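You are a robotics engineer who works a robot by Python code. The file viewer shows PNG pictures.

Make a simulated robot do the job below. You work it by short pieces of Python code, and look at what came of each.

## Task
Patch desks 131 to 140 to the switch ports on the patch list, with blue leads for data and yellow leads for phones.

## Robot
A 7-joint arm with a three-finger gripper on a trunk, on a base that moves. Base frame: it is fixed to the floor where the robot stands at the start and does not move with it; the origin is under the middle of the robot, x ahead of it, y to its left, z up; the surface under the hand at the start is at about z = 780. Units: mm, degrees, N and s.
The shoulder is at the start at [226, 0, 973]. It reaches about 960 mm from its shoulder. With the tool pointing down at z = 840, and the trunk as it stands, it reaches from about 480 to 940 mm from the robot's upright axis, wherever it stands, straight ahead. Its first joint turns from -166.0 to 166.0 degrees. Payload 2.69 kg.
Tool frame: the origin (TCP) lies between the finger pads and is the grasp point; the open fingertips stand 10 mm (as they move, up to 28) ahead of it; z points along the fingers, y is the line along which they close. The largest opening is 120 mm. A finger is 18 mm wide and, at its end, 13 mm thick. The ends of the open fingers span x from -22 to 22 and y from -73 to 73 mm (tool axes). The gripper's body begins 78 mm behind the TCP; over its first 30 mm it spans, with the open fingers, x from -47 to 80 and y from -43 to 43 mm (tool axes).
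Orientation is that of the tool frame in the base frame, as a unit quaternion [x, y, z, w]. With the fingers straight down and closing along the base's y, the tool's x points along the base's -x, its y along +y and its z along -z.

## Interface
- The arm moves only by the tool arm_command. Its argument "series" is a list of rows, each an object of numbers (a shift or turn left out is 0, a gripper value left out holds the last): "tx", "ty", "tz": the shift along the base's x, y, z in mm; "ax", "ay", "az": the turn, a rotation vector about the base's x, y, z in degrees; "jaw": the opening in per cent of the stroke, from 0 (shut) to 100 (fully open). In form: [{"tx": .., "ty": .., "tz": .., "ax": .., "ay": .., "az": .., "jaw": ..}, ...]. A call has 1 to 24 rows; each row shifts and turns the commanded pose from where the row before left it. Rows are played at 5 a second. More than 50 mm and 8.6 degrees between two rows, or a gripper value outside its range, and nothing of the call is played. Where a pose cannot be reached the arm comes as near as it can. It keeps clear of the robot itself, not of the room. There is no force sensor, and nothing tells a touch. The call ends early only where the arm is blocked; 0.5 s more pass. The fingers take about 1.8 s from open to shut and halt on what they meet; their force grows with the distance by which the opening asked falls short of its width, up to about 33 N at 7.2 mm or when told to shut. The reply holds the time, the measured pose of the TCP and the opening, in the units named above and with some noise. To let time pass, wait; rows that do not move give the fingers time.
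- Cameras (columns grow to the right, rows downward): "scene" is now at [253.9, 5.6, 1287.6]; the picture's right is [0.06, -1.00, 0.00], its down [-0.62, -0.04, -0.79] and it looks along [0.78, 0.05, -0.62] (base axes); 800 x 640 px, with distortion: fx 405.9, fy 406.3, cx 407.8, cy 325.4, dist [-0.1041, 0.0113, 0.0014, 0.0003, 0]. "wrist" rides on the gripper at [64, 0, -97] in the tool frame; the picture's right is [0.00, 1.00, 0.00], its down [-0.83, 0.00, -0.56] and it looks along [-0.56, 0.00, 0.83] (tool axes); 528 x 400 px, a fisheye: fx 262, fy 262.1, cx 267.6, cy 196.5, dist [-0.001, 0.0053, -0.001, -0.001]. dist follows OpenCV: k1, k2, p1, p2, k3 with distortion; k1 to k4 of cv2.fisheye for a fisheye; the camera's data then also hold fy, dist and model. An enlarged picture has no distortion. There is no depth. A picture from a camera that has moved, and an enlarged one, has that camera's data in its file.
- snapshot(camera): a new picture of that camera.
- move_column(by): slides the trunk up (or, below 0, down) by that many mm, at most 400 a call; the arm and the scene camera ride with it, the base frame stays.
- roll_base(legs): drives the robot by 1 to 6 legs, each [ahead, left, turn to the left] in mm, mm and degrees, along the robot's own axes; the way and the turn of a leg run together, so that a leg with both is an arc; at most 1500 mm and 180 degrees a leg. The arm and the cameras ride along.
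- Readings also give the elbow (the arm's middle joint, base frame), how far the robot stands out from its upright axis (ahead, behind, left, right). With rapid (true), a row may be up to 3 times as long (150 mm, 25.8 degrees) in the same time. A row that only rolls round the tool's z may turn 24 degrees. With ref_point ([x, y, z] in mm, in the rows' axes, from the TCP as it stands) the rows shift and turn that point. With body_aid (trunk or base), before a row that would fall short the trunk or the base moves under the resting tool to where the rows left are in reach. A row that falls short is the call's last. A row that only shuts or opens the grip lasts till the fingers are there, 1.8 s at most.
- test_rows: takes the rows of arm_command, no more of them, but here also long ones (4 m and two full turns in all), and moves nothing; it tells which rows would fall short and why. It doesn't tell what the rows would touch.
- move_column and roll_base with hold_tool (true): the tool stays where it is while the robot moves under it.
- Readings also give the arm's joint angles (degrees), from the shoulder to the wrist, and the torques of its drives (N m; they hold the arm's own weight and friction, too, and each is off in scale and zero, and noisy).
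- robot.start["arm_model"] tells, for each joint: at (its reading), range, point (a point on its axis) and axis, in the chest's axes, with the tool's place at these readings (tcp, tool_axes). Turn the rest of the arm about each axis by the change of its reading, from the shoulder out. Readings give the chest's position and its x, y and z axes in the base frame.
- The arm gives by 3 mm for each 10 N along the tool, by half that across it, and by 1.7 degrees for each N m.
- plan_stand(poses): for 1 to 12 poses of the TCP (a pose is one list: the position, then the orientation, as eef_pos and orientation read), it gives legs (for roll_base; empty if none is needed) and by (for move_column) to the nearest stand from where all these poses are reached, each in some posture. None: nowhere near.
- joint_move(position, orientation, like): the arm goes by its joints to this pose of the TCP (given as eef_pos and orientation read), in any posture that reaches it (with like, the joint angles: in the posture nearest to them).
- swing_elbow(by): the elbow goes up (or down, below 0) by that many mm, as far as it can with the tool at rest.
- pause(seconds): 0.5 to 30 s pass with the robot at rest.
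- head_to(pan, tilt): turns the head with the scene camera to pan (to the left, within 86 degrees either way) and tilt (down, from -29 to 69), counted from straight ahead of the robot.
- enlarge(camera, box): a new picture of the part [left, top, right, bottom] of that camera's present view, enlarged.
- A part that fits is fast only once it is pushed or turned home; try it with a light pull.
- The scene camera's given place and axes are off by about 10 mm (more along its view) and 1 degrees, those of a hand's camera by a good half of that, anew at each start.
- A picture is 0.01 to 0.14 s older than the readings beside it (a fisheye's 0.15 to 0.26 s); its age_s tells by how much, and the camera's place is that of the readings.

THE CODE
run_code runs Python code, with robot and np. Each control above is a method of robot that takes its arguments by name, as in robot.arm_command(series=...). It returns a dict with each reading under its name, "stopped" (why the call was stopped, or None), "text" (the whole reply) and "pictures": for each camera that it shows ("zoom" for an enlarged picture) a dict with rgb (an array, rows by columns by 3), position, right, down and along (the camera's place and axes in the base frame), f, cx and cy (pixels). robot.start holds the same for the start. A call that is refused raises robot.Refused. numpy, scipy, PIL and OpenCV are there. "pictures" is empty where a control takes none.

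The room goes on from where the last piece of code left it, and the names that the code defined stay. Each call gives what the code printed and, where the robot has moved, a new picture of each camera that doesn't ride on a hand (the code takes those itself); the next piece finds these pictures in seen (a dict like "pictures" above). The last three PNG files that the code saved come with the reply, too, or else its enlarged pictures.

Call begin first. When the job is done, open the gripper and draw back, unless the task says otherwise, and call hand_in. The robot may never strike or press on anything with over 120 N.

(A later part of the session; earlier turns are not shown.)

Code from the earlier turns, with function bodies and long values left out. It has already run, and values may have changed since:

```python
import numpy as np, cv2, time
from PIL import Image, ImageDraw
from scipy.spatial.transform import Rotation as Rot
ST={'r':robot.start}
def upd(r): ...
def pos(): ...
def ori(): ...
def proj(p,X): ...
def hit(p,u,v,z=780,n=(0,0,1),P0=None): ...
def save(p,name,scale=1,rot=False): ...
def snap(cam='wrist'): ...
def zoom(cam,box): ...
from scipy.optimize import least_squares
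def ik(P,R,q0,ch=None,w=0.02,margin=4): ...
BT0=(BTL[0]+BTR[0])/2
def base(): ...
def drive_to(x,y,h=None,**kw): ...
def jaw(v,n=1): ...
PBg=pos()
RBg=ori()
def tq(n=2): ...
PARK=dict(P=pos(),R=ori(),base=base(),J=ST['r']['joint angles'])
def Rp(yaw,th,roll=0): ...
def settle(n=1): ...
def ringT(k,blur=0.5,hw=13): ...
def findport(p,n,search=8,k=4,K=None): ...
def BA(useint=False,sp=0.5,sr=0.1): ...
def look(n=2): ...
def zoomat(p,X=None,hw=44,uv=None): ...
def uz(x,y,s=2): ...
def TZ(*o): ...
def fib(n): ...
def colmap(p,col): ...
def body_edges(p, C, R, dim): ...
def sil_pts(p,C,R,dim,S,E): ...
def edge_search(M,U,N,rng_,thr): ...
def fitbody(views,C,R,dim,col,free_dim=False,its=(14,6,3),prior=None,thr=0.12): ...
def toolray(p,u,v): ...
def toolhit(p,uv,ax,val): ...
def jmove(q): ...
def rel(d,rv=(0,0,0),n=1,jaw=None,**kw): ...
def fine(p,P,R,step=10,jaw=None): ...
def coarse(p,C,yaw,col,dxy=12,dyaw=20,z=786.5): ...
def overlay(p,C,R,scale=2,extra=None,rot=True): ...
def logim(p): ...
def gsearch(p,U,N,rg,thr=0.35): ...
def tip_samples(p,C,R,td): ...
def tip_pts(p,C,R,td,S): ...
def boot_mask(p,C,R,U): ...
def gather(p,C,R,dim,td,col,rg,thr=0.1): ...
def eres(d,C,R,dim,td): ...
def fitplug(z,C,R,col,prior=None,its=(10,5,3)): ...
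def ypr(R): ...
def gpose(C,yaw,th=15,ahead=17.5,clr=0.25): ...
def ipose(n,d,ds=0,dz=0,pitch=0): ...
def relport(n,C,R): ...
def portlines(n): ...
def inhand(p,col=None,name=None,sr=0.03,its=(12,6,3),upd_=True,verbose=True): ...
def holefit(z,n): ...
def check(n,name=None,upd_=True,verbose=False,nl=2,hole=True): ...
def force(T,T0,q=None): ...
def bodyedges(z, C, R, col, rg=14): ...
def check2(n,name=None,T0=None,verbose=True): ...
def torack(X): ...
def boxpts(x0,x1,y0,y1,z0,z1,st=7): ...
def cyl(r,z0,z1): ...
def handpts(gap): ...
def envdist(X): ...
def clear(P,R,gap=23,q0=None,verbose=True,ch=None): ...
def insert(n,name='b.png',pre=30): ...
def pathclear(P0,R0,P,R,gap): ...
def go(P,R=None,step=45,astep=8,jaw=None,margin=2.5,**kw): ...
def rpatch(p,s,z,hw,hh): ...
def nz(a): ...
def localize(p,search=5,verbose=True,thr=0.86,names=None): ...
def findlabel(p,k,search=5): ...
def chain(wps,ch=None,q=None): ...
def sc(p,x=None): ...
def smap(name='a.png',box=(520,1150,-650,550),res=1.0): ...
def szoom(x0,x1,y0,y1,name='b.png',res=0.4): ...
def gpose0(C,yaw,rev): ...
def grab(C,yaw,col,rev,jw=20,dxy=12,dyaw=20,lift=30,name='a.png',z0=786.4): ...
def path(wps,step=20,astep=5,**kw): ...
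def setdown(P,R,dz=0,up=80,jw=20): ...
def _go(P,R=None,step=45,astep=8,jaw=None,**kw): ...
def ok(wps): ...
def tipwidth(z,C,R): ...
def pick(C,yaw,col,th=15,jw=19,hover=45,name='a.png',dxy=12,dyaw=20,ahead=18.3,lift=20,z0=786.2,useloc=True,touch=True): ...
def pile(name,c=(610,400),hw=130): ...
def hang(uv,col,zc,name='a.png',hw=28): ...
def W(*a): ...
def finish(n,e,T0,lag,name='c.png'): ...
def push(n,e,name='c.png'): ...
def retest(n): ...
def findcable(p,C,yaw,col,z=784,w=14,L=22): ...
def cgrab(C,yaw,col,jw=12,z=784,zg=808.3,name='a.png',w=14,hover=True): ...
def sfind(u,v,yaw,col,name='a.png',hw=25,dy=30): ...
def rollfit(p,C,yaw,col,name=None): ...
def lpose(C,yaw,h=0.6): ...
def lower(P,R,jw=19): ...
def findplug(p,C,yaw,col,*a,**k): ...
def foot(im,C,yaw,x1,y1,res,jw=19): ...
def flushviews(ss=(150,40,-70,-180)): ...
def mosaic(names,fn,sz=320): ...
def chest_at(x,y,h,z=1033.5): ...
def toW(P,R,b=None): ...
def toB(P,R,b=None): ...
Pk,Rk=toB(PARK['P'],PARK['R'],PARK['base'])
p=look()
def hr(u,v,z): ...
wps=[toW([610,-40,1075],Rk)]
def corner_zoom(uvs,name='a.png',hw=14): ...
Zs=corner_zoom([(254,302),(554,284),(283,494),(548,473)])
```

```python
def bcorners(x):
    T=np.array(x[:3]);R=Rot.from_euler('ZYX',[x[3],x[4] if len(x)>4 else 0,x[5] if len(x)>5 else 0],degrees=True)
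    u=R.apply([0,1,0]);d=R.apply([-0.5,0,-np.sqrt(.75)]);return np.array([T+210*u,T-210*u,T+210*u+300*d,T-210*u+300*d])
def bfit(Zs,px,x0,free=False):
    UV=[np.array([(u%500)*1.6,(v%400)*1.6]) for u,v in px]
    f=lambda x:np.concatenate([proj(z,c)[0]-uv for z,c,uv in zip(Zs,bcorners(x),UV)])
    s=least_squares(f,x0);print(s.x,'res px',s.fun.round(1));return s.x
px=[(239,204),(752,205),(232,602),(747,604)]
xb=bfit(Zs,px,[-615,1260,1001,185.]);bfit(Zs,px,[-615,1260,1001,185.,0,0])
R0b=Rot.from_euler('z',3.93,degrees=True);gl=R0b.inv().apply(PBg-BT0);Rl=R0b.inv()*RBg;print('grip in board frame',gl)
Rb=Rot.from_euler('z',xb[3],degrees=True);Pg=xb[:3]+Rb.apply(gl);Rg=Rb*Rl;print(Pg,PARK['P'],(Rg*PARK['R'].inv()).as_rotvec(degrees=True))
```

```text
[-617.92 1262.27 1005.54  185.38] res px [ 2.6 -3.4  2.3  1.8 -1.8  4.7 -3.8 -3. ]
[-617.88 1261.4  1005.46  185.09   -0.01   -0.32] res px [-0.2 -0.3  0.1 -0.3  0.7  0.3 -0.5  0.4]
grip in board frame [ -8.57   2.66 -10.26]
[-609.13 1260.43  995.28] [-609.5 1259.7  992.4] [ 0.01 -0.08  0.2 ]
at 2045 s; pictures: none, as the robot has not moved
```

```python
Pg=np.array([-609.3,1260,991.5]);zt_=Rg.apply([0,0,1])
drive_to(52,1295)
wps=[(np.array([-590,1280,1070.]),Rg),(Pg-60*zt_,Rg),(Pg-25*zt_,Rg),(Pg,Rg)]
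q=np.array(ST['r']['joint angles'])
for P,R in wps: q,e=ik(P,R,q,margin=0.5);print(q.round(),round(e,1))
assert ok(wps)
_go(*wps[0],25,8,45);_go(*wps[1],15,8,45);p=look();save(p,'a.png',2,rot=True);print(p['tcp']-wps[1][0],ST['r']['joint angles'])
cs=bcorners([*xb[:2],1002,xb[3]]);im=Image.fromarray(p['rgb']).resize((1056,800),Image.LANCZOS);d=ImageDraw.Draw(im)
for t in np.linspace(0,1,41): u,v=proj(p,cs[0]*(1-t)+cs[1]*t)[0]*2;d.ellipse([u-1,v-1,u+1,v+1],fill=(255,0,0))
im.rotate(180).save('a.png')
```

```text
base [  45.2 1291.2 -179.4] []
[  50.  120.  -87.   84.  146. -114.  132.] 0.0
[  41.  118.  -94.   73.  143. -114.  127.] 0.0
[  44.  117.  -94.   81.  143. -110.  129.] 0.0
[  46.  116.  -94.   86.  142. -106.  130.] 0.0
every row is in reach
[-0.79 -1.27  0.51] [40.3, 116.5, -92.3, 72.8, 141.7, -115.7, 127.8]
at 2049 s; pictures: scene, a.png
```

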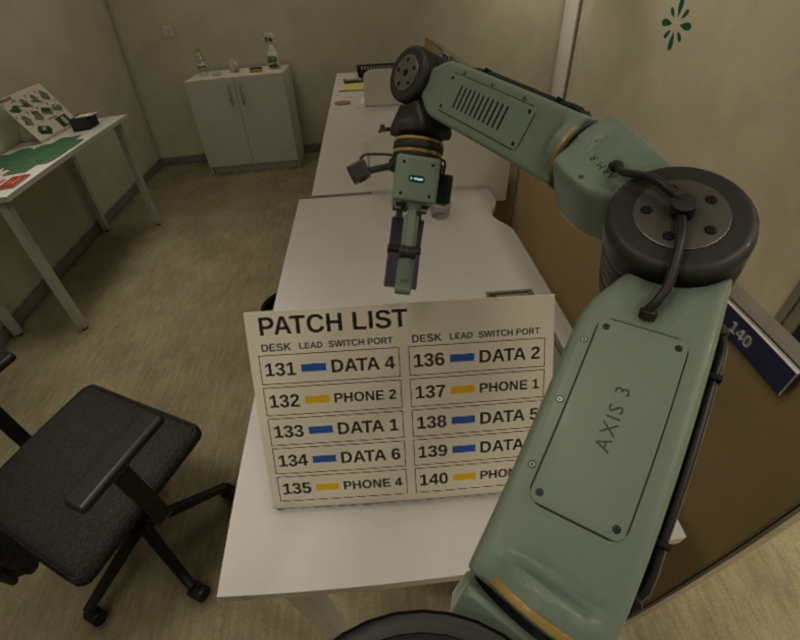

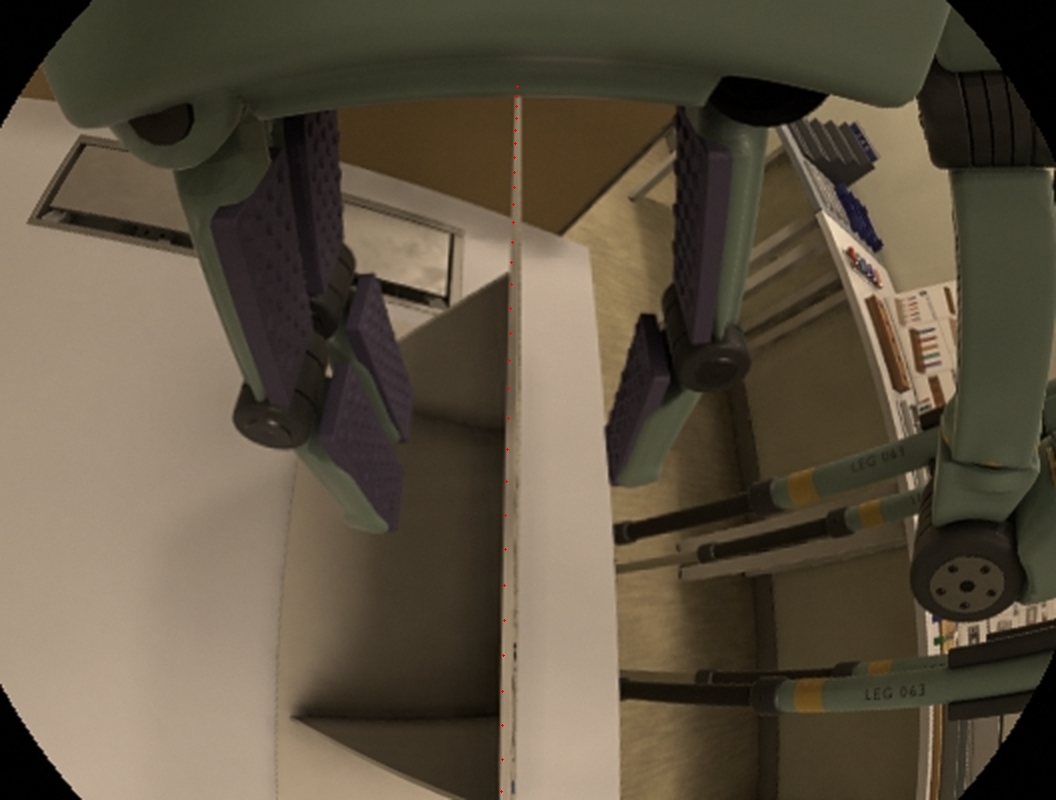

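```python
_go(*wps[2],8,8,30);_go(*wps[3],6,8,30);p=look();fine(p,Pg,Rg,step=3);T00,p=tq(3);save(p,'a.png',2,rot=True);print(pos(),T00)
jaw(0);T,p=tq(2);print(ST['r']['finger_gap'],pos(),T)
for i in range(5):
    rel([0,0,4],n=2);T,p=tq(2);print(pos(),T,ST['r']['finger_gap'])
save(p,'b.png',2,rot=True)
```

```text
[-608.3 1259.5  992.3] [ 1.43 27.46  7.04 -2.22  0.68 -0.58  0.04]
3.3 [-608.3 1259.5  992.1] [ 1.61 27.79  7.38 -2.13  0.75 -0.71  0.  ]
[-608.  1260.6  994.8] [ 1.58 28.57  7.73 -2.38  1.08 -0.96  0.08] 3.3
[-607.3 1259.3  999. ] [ 1.35 28.46  7.62 -2.34  1.04 -0.93  0.08] 3.3
[-607.2 1260.2 1003.2] [ 1.29 28.5   7.73 -2.27  1.04 -0.95  0.08] 3.3
[-607.5 1259.  1008.5] [ 1.6  28.32  7.68 -2.43  1.06 -0.93  0.1 ] 3.3
[-608.  1260.1 1012.1] [ 1.52 28.25  7.55 -2.5   1.06 -0.96  0.1 ] 3.3
at 2066 s; pictures: scene, a.png, b.png
```

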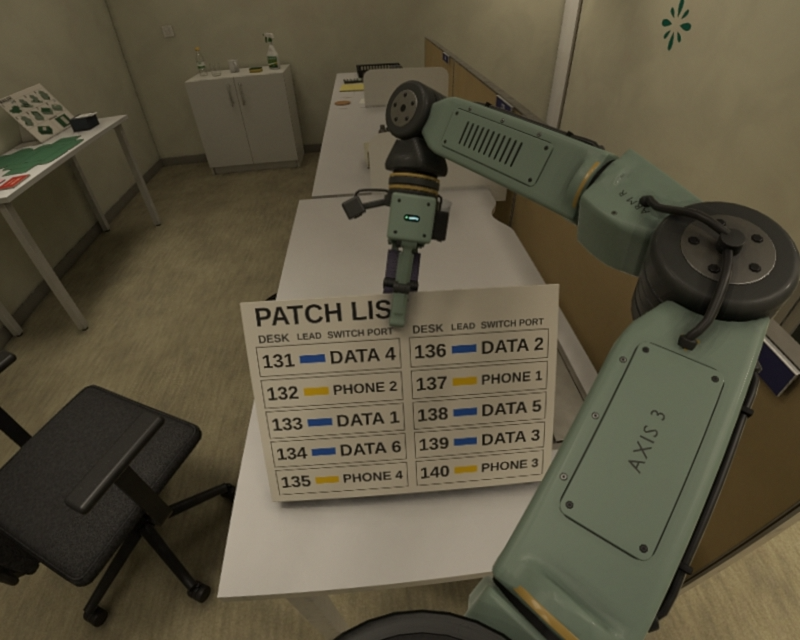

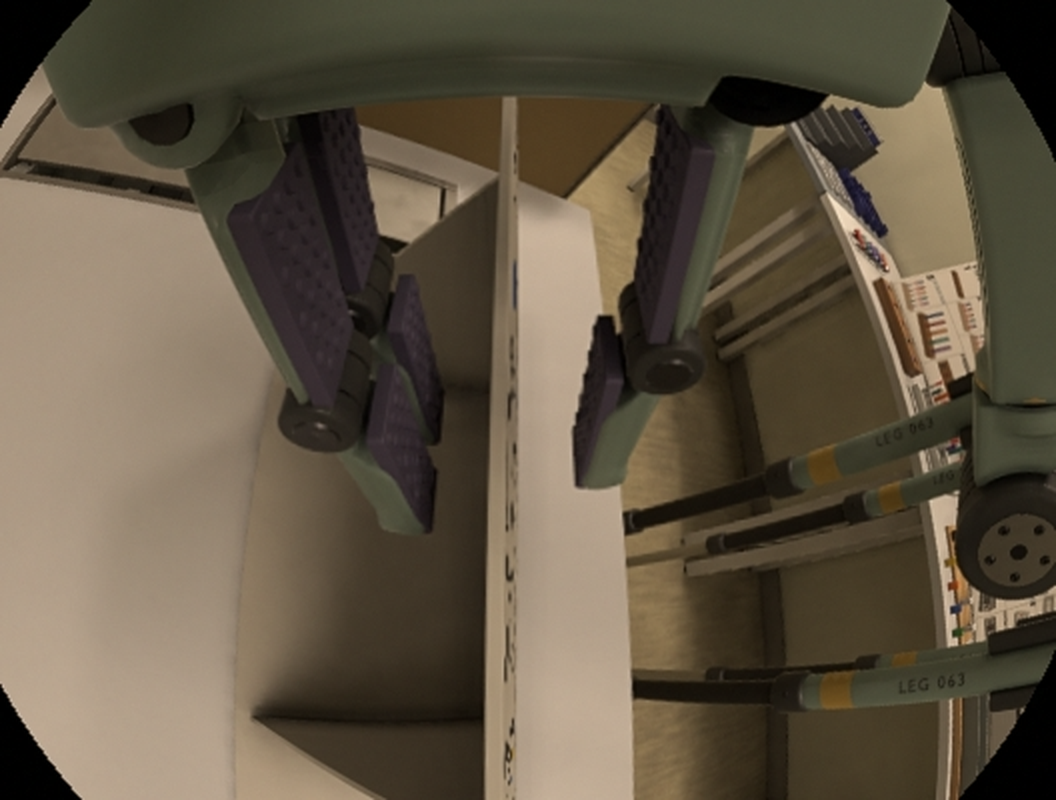

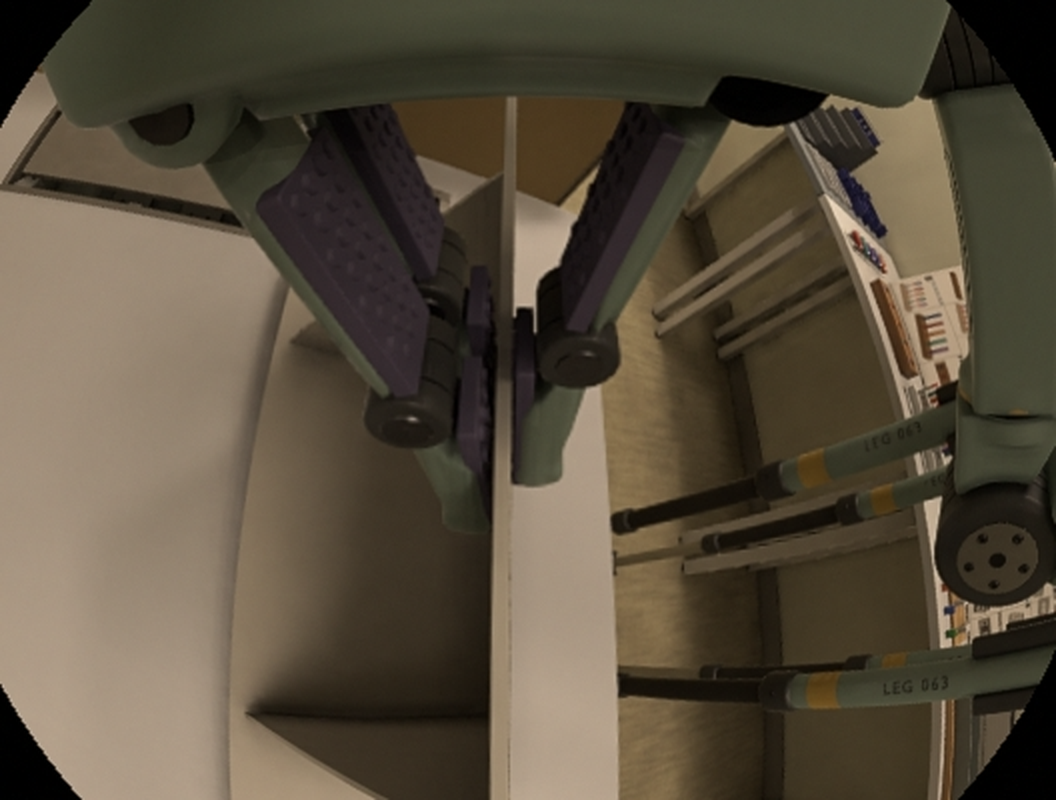

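```python
Pc,Rc=toB(pos(),ori());print(Pc,ypr(Rc*Rk.inv()))
wps=[(pos()+[10,0,45],ori()),toW([590,-10,1085],Rc),toW([570,-20,1090],Rc)]
q=np.array(ST['r']['joint angles'])
for P,R in wps: q,e=ik(P,R,q,margin=0.5);print(q.round(),round(e,1))
print(ok(wps))
```

```text
[ 653.39   24.36 1012.1 ] [ 0.87 -0.03  0.24]
[  46.  116.  -85.   83.  143. -114.  135.] 0.0
[  58.  120.  -80.   92.  148. -114.  135.] 0.0
[  62.  120.  -78.   95.  150. -114.  135.] 0.0
every row is in reach
True
at 2066 s; pictures: scene
```

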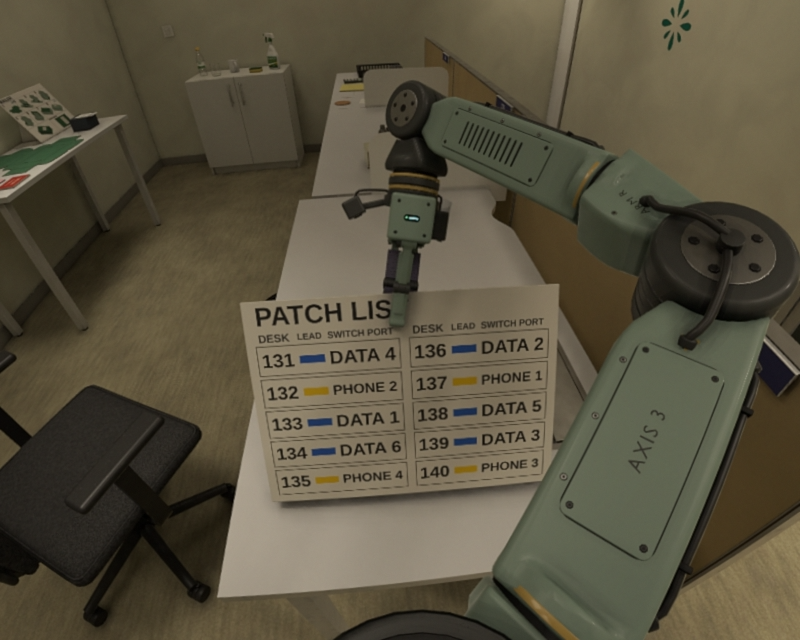

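```python
for w in wps: _go(*w,10,4,None)
print(pos(),ST['r']['finger_gap'],ST['r']['elbow'],ST['r']['stands out']);save(snap('scene'),'a.png')
drive_to(90,930);save(snap('scene'),'b.png');drive_to(90,930,90);print(pos(),ST['r']['finger_gap']);save(snap(),'c.png',1.5,rot=True)
```

```text
[-524.3 1307.1 1090.4] 3.3 [-358.0, 1547.8, 1213.0] [756.0, 306.0, 306.0, 335.0]
base [  93.2  932.4 -178.9] []
base [ 94.9 921.8  89.8] []
[ 114.9 1500.2 1090.6] 3.3
at 2078 s; pictures: scene, a.png, b.png, c.png
```

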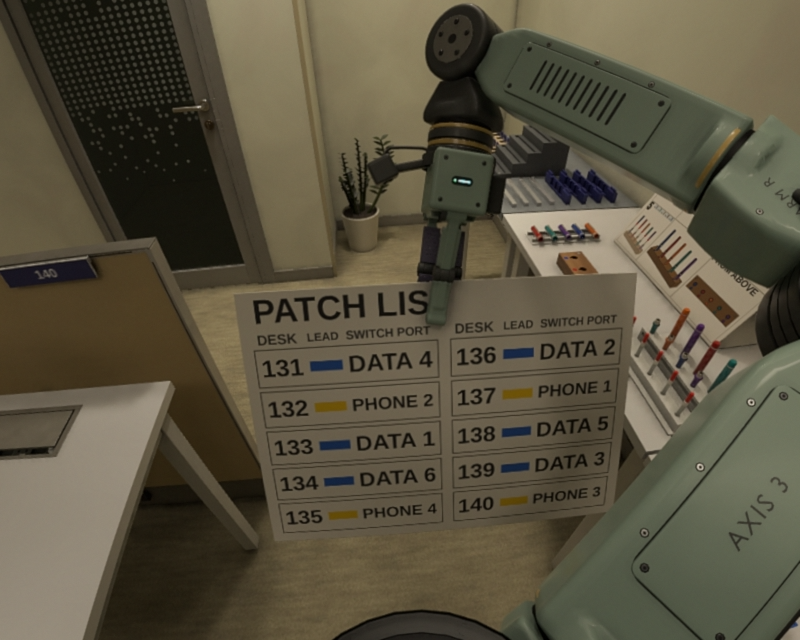

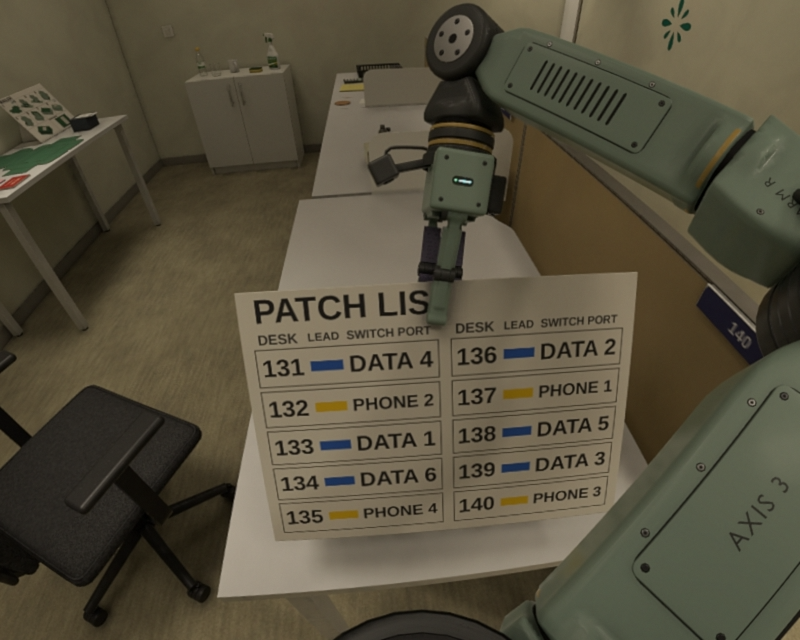

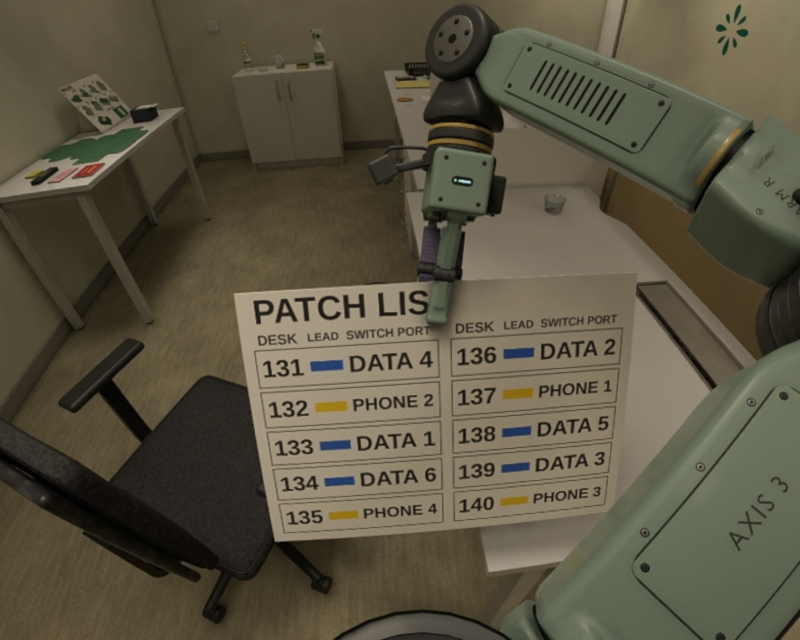

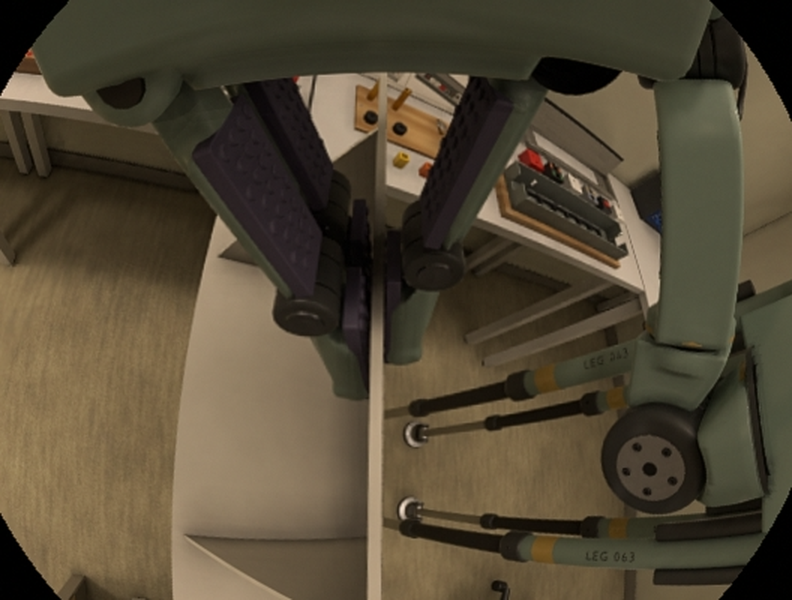

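```python
drive_to(110,500);drive_to(110,100);drive_to(70,-115);drive_to(70,-115,50);print(pos(),ST['r']['finger_gap']);save(snap(),'c.png',2,rot=True)
```

```text
base [106.3 508.4  89.6] []
base [110.1 100.8  89.2] []
base [  67.2 -115.3   89.5] []
base [  67.  -115.    49.9] []
[ 455.7  312.3 1090.2] 3.3
at 2088 s; pictures: scene, c.png
```

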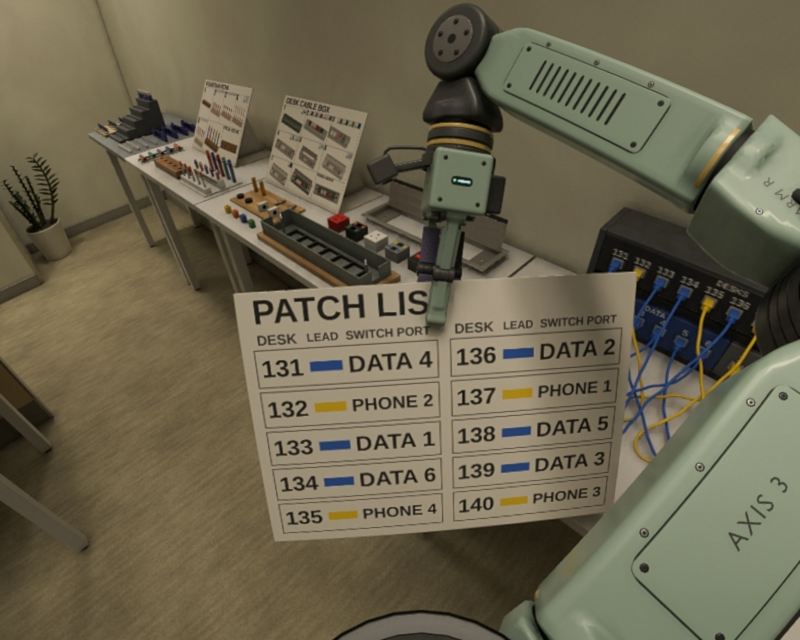

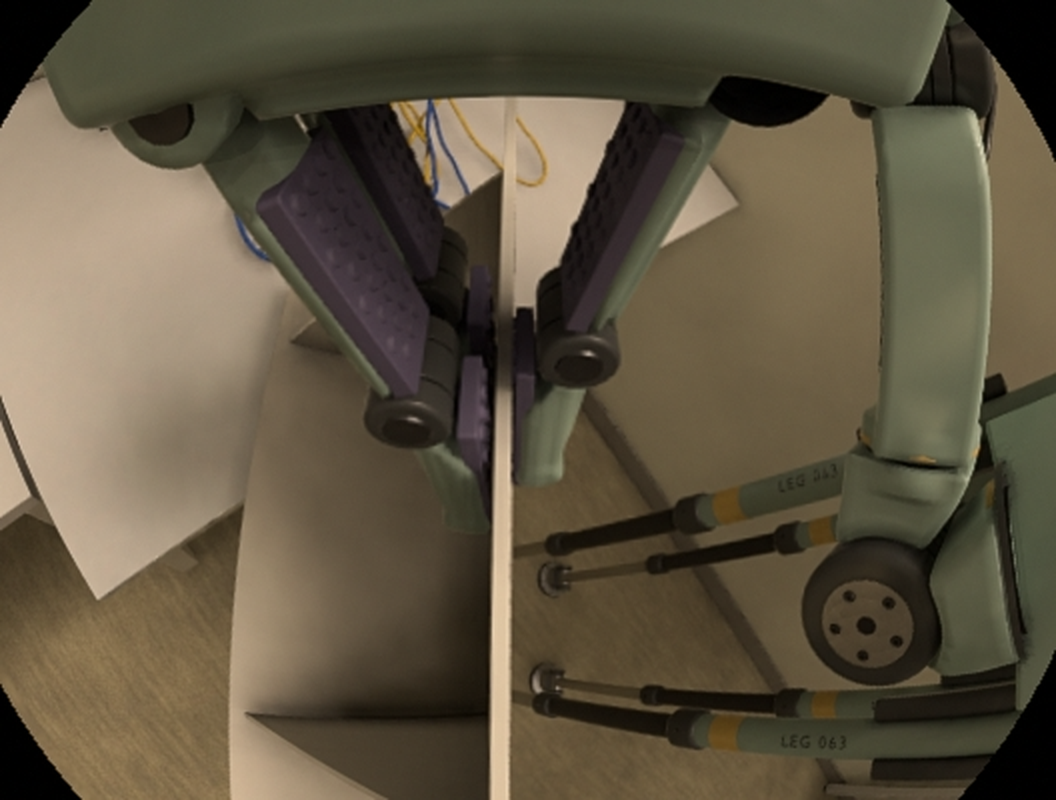

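```python
drive_to(67,-115,0);P,R,T=settle(3);Tfree=T;print(P,ST['r']['finger_gap'],T)
Zs=corner_zoom([(235,294),(636,273),(275,541),(611,514)]);PZ=(pos(),ori());save(snap(),'c.png',2,rot=True)
```

```text
base [  69.3 -114.3    0.4] []
[ 644.7  -129.57 1090.8 ] 3.3 [ 1.49 23.25  6.91 -3.22  1.04 -0.85  0.1 ]
at 2092 s; pictures: scene, a.png, c.png
```

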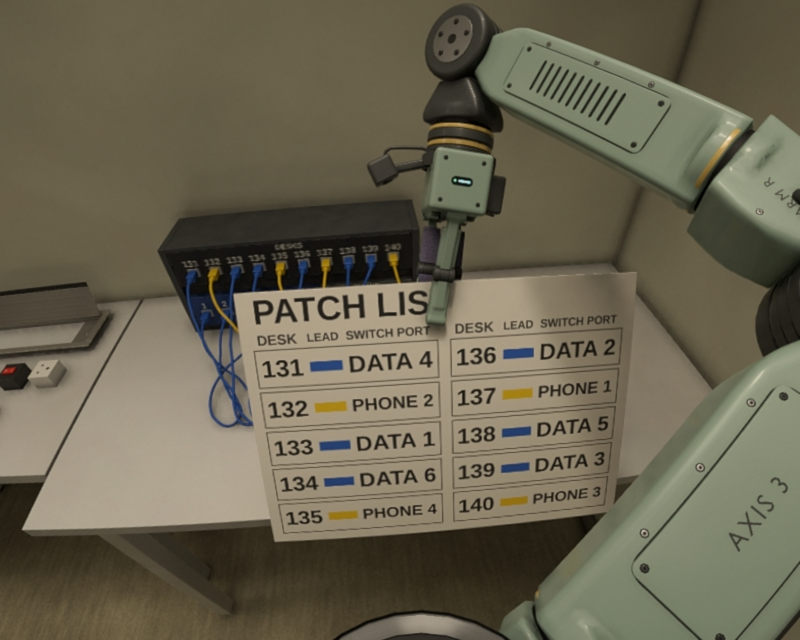

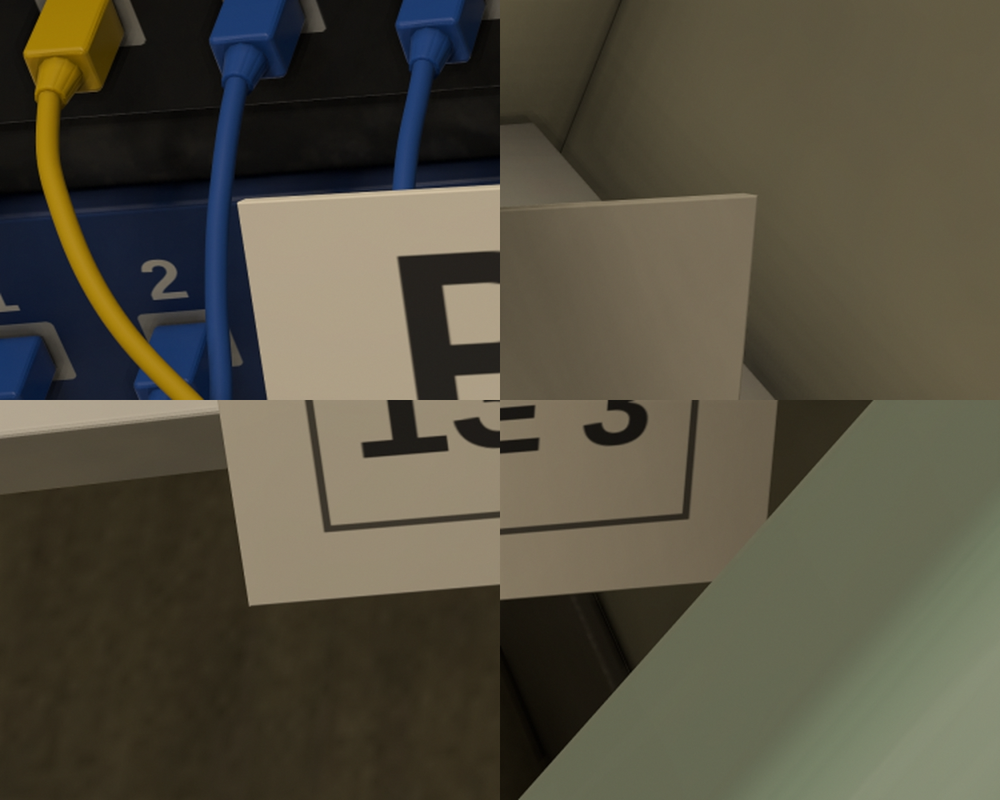

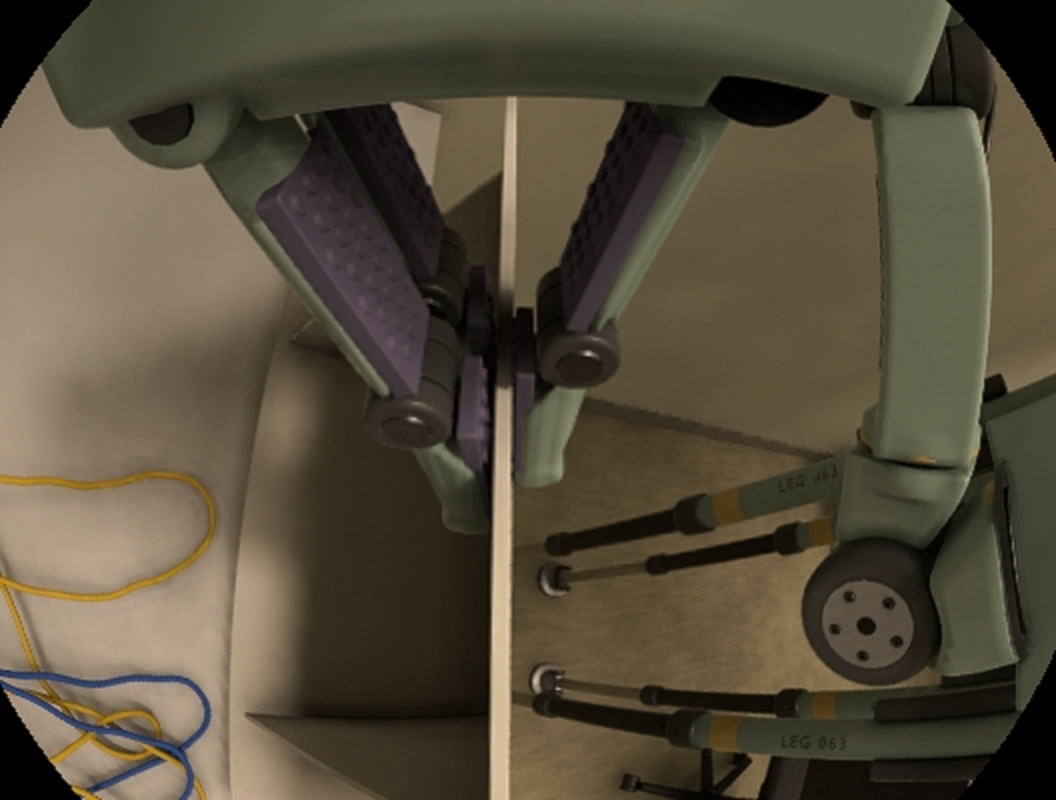

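```python
xh=bfit(Zs,[(238,203),(756,196),(249,605),(762,577)],[652,-132,1101,4.,0,0])
Rbh=Rot.from_euler('ZYX',xh[3:],degrees=True);gl2=Rbh.inv().apply(PZ[0]-xh[:3]);Rl2=Rbh.inv()*PZ[1];print(gl2,(Rl2*Rl.inv()).as_rotvec(degrees=True))
def bpose(dx,dy,dz,yaw=3.93,pitch=0):
    Rb=Rot.from_euler('ZY',[yaw,pitch],degrees=True);return np.array([BT0[0]+dx,BT0[1]+dy,1041.5+dz])+Rb.apply([gl2[0],gl2[1],-10.3]),Rb*Rl2
for bx,by in((69,-114),(110,-100),(130,-100),(110,-60)):
    q=np.array(ST['r']['joint angles']);out=[]
    for dx,dz in((-180,50),(-180,0),(-110,0),(-30,0),(0,52)):
        q,e=ik(*bpose(dx,0,dz),q,chest_at(bx,by,0.4),margin=0.5);out.append((q.round().astype(int).tolist(),round(float(e),1)))
    print(bx,by,out)
```

```text
[ 652.5  -130.17 1104.66    5.08   -1.18   -0.1 ] res px [-0.1 -0.4  0.2 -0.9  1.2  0.4 -1.3  1. ]
[ -8.     1.29 -13.69] [0.53 0.99 0.15]
69 -114 [([51, 122, -78, 101, 156, -104, 148], 0.0), ([52, 119, -81, 106, 152, -99, 148], 0.0), ([43, 117, -87, 91, 148, -105, 143], 0.0), ([31, 114, -92, 70, 142, -113, 136], 0.0), ([25, 123, -107, 58, 152, -114, 126], 14.2)]
110 -100 [([59, 123, -73, 109, 159, -102, 149], 0.0), ([59, 120, -77, 114, 154, -97, 148], 0.0), ([50, 118, -84, 100, 150, -102, 144], 0.0), ([39, 116, -89, 82, 145, -109, 139], 0.0), ([33, 123, -98, 68, 152, -114, 131], 1.3)]
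130 -100 [([61, 123, -71, 112, 160, -101, 150], 0.0), ([61, 121, -75, 117, 155, -95, 149], 0.0), ([52, 119, -82, 104, 151, -101, 146], 0.0), ([42, 116, -88, 87, 146, -107, 140], 0.0), ([36, 121, -91, 74, 149, -114, 136], 0.0)]
110 -60 [([64, 122, -72, 109, 157, -105, 146], 0.0), ([64, 118, -76, 114, 152, -100, 145], 0.0), ([55, 117, -82, 101, 148, -105, 142], 0.0), ([44, 114, -88, 82, 143, -112, 136], 0.0), ([38, 123, -97, 71, 150, -114, 128], 7.7)]
at 2092 s; pictures: none, as the robot has not moved
```

```python
w=bpose(-168-41,-14,45,pitch=0.25);assert ok([w]);_go(*w,10,4,None);drive_to(110,-100)
w=bpose(-168,0,14,pitch=0.25);assert ok([w]);_go(*w,6,4,None);T,p=tq(2);print(pos()-w[0],T,ST['r']['joint angles']);Tf=T.copy()
for i in range(10):
    rel([0,0,-3 if i<3 else -1.5],n=2);T,p=tq(2);print(round(pos()[2]-bpose(0,0,0)[0][2],1),(T-Tf).round(2))
    if T[4]-Tf[4]<-0.12 or T[5]-Tf[5]>0.15: break
save(p,'c.png',2,rot=True)
```

```text
every row is in reach
base [ 108.2 -102.2    0.7] []
every row is in reach
[1.68 1.53 1.46] [ 1.58 20.89  6.94 -3.1   1.35 -0.34  0.11] [55.0, 113.5, -73.4, 110.1, 150.7, -102.7, 154.5]
13.4 [-0.28  0.28  0.12 -0.12  0.    0.    0.01]
9.3 [-0.18  0.31  0.11 -0.02  0.   -0.05 -0.02]
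6.4 [-0.21  0.47 -0.12  0.06  0.01 -0.01 -0.02]
4.8 [-0.25  0.32  0.19  0.1   0.02 -0.06 -0.02]
2.6 [-0.09  0.41  0.26 -0.08  0.   -0.01 -0.01]
0.7 [-0.05 -0.12  0.04 -0.06  0.03 -0.04 -0.03]
0.7 [-0.1   0.32  0.05  0.12  0.02 -0.04 -0.02]
-1.9 [ 0.02 -0.42 -0.34  0.22 -0.17 -0.02 -0.11]
at 2112 s; pictures: scene, c.png
```

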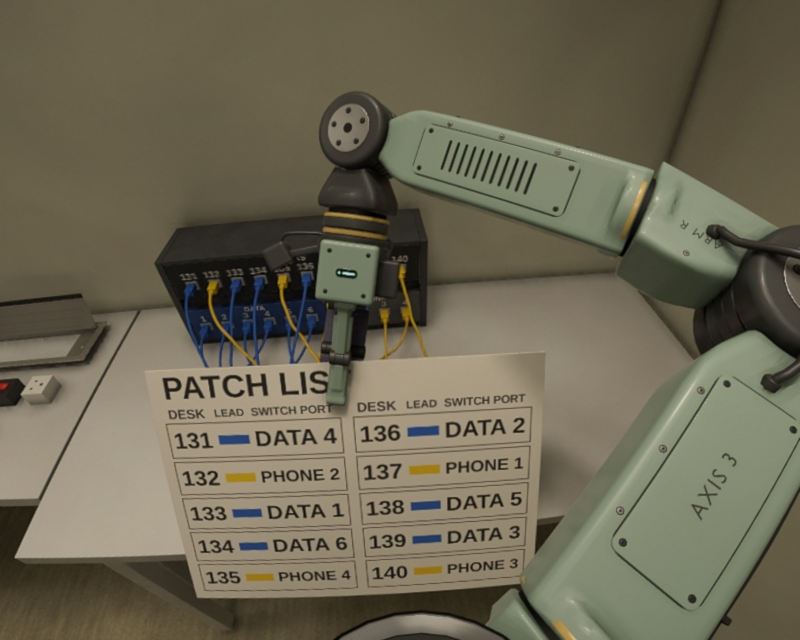

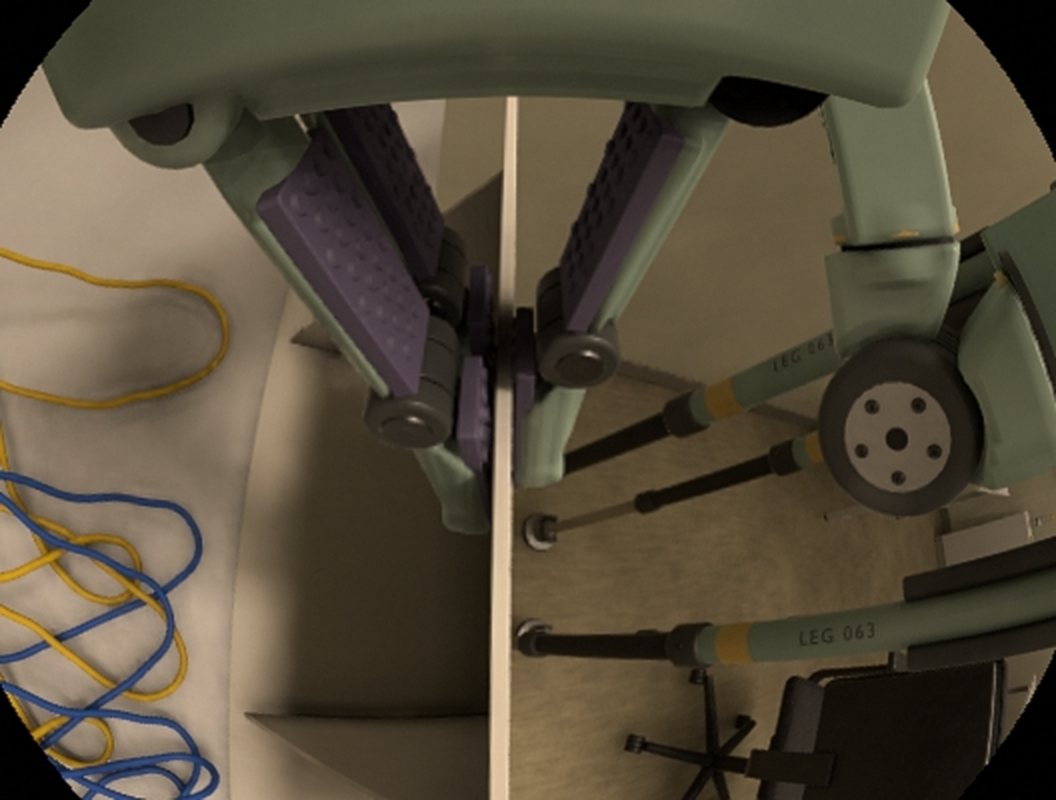

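```python
rel([0,0,1]);Z0=bpose(0,0,0)[0][2]
def slide(n,st=15):
    for i in range(n):
        dz=np.clip((Z0-0.7)-pos()[2],-1.5,1.5);rel([st,0,dz if abs(dz)>0.7 else 0],n=5);T,p=tq(2);print((pos()-bpose(0,0,0)[0]).round(1),(T-Tf).round(2),ST['r']['finger_gap'])
    return p
p=slide(4);save(p,'c.png',2,rot=True)
```

```text
[-153.8    0.2    1.4] [-0.31  0.95  0.46  0.34  0.02 -0.02 -0.03] 3.3
[-137.8   -0.3    0.6] [ 0.46  1.07  0.03  0.23 -0.78  0.2  -0.1 ] 3.3
[-125.3    1.3    1.4] [ 1.54 -0.18 -2.72  0.51 -3.24  0.88 -0.32] 3.3
[-111.6    0.9    3.1] [ 1.09  0.1  -3.23  0.06 -5.    2.85 -0.32] 3.4
at 2121 s; pictures: scene, c.png
```

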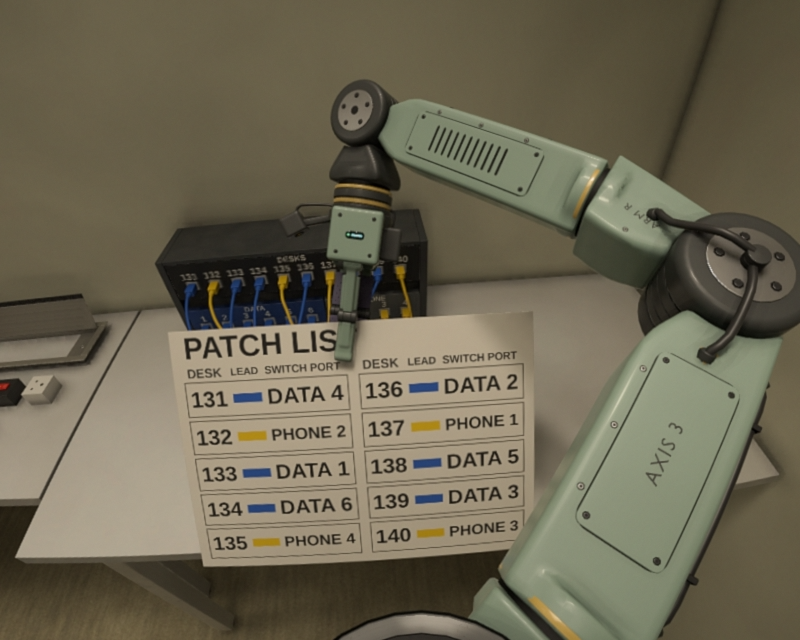

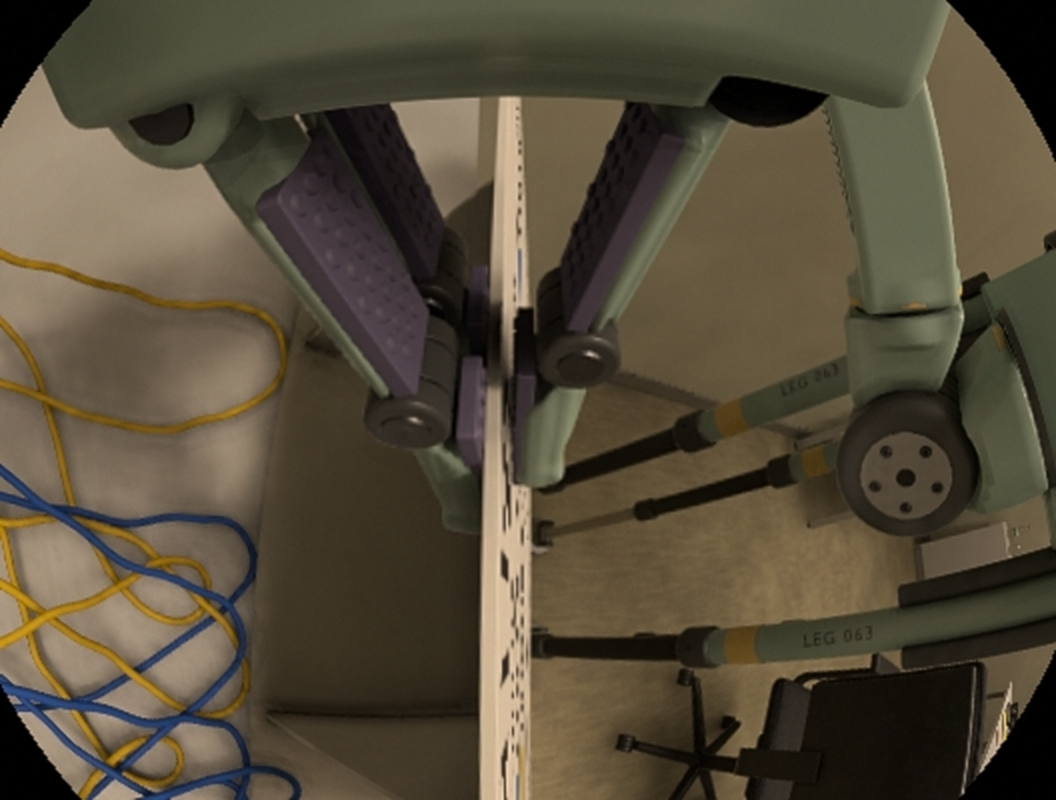

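```python
for d in ([-10,0,2],[-8,0,2],[-6,0,2],[0,0,2]):
    rel(d,n=3);T,p=tq(2);print((pos()-bpose(0,0,0)[0]).round(1),(T-Tf).round(2),ST['r']['finger_gap'])
save(p,'c.png',2,rot=True);save(zoomat(p,uv=(410,90),hw=90),'b.png',1.6,rot=True)
```

```text
[-120.    -0.5    2.3] [ 0.42  0.19 -2.26  0.39 -2.92  1.67 -0.2 ] 3.1
[-126.     0.3    0.9] [-0.9   1.06 -0.19  0.5  -0.64  1.12 -0.06] 3.1
[-132.7   -1.     1.9] [-0.02  1.91  0.69 -0.07 -0.16  0.12 -0.  ] 3.1
[-132.9   -0.1    3. ] [ 0.04  1.93  0.66  0.08 -0.15  0.16  0.02] 3.1
at 2129 s; pictures: scene, c.png, b.png
```

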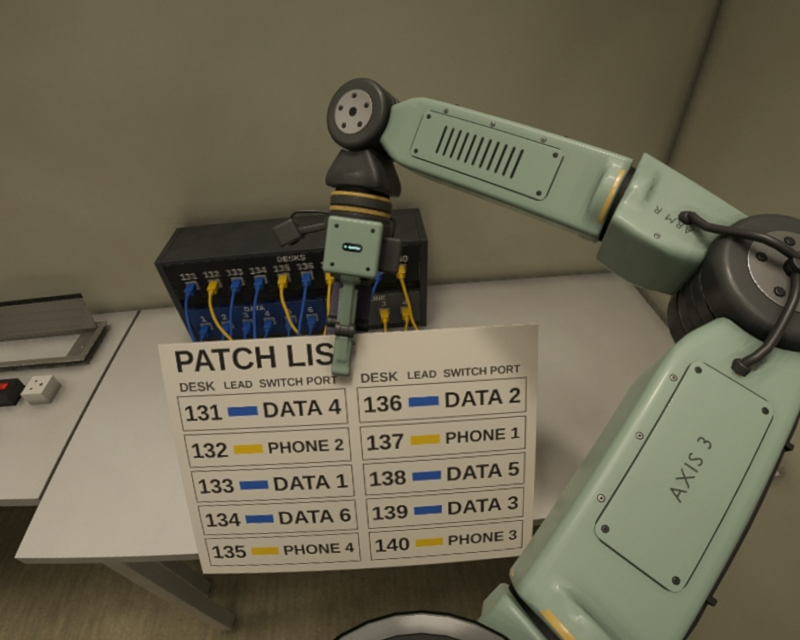

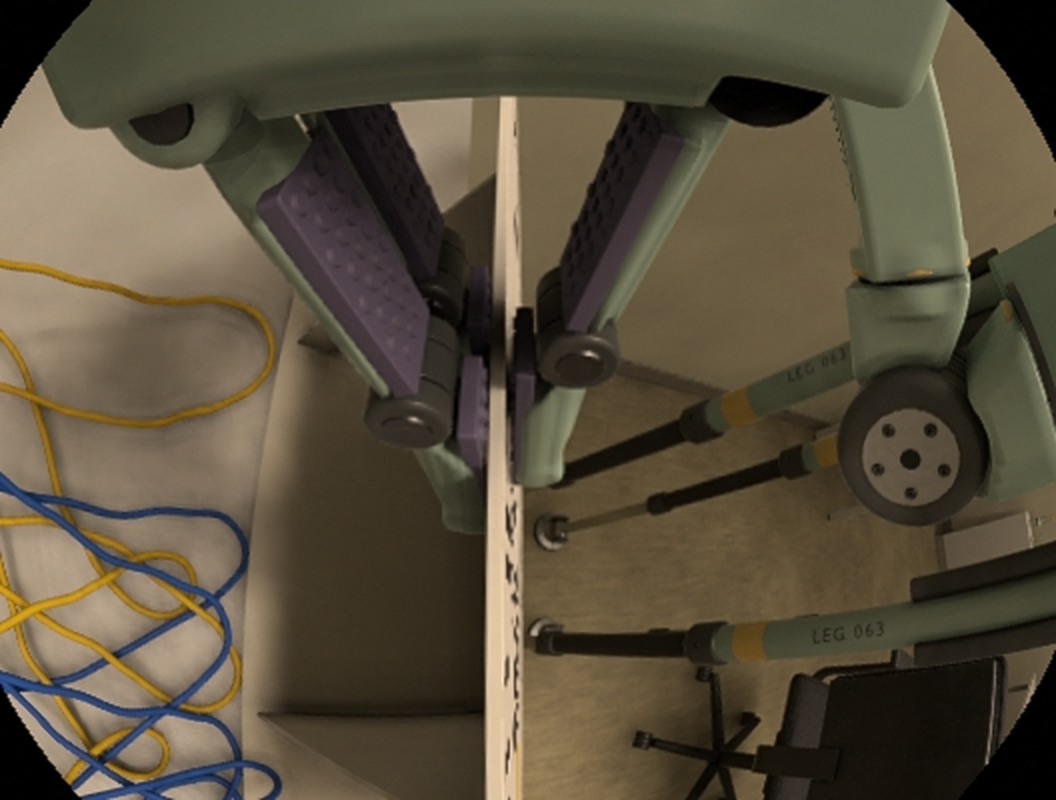

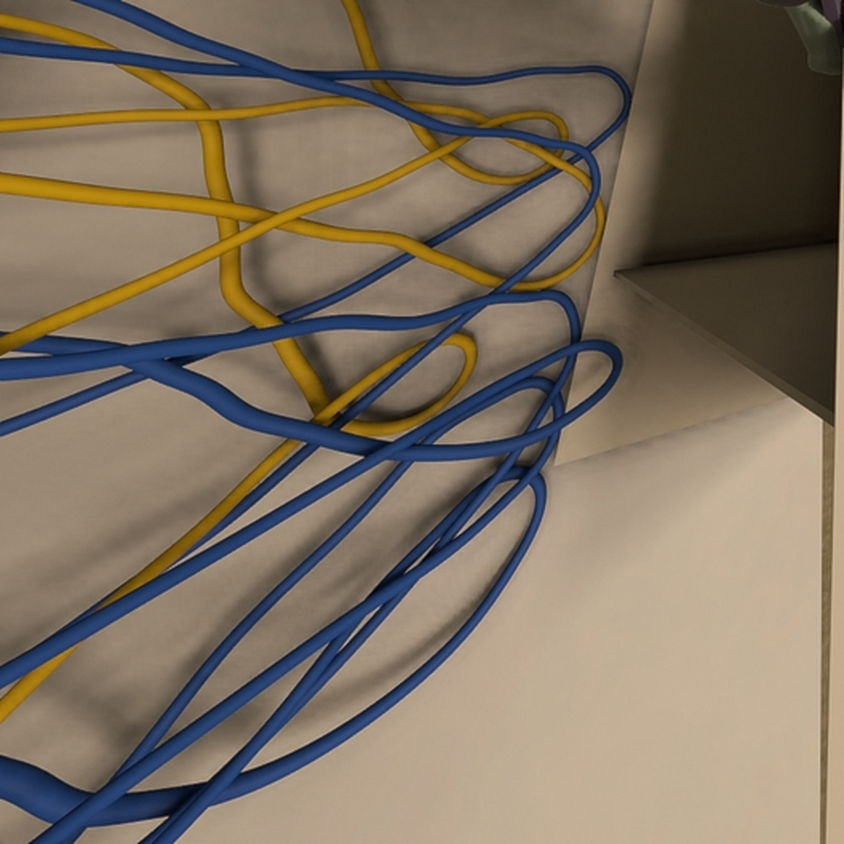

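```python
rel([0,0,5],n=2);T,p=tq(2);Tf=T.copy();print((pos()-bpose(0,0,0)[0]).round(1),T)
S=sc(snap('scene'));guess=ori()*Rl2.inv();Tc=pos()-guess.apply(gl2);xg=[*Tc,*ypr(guess)];xg[4]+=2
uv=proj(S,bcorners(xg));print(uv);Zs=corner_zoom(uv);PZ=(pos(),ori())
```

```text
[-132.6    1.6    7.9] [ 1.5  22.7   7.28 -2.84  1.21 -0.37  0.15]
[[153.66 340.58]
 [538.39 323.99]
 [196.9  572.68]
 [528.88 557.82]]
at 2131 s; pictures: scene, a.png
```

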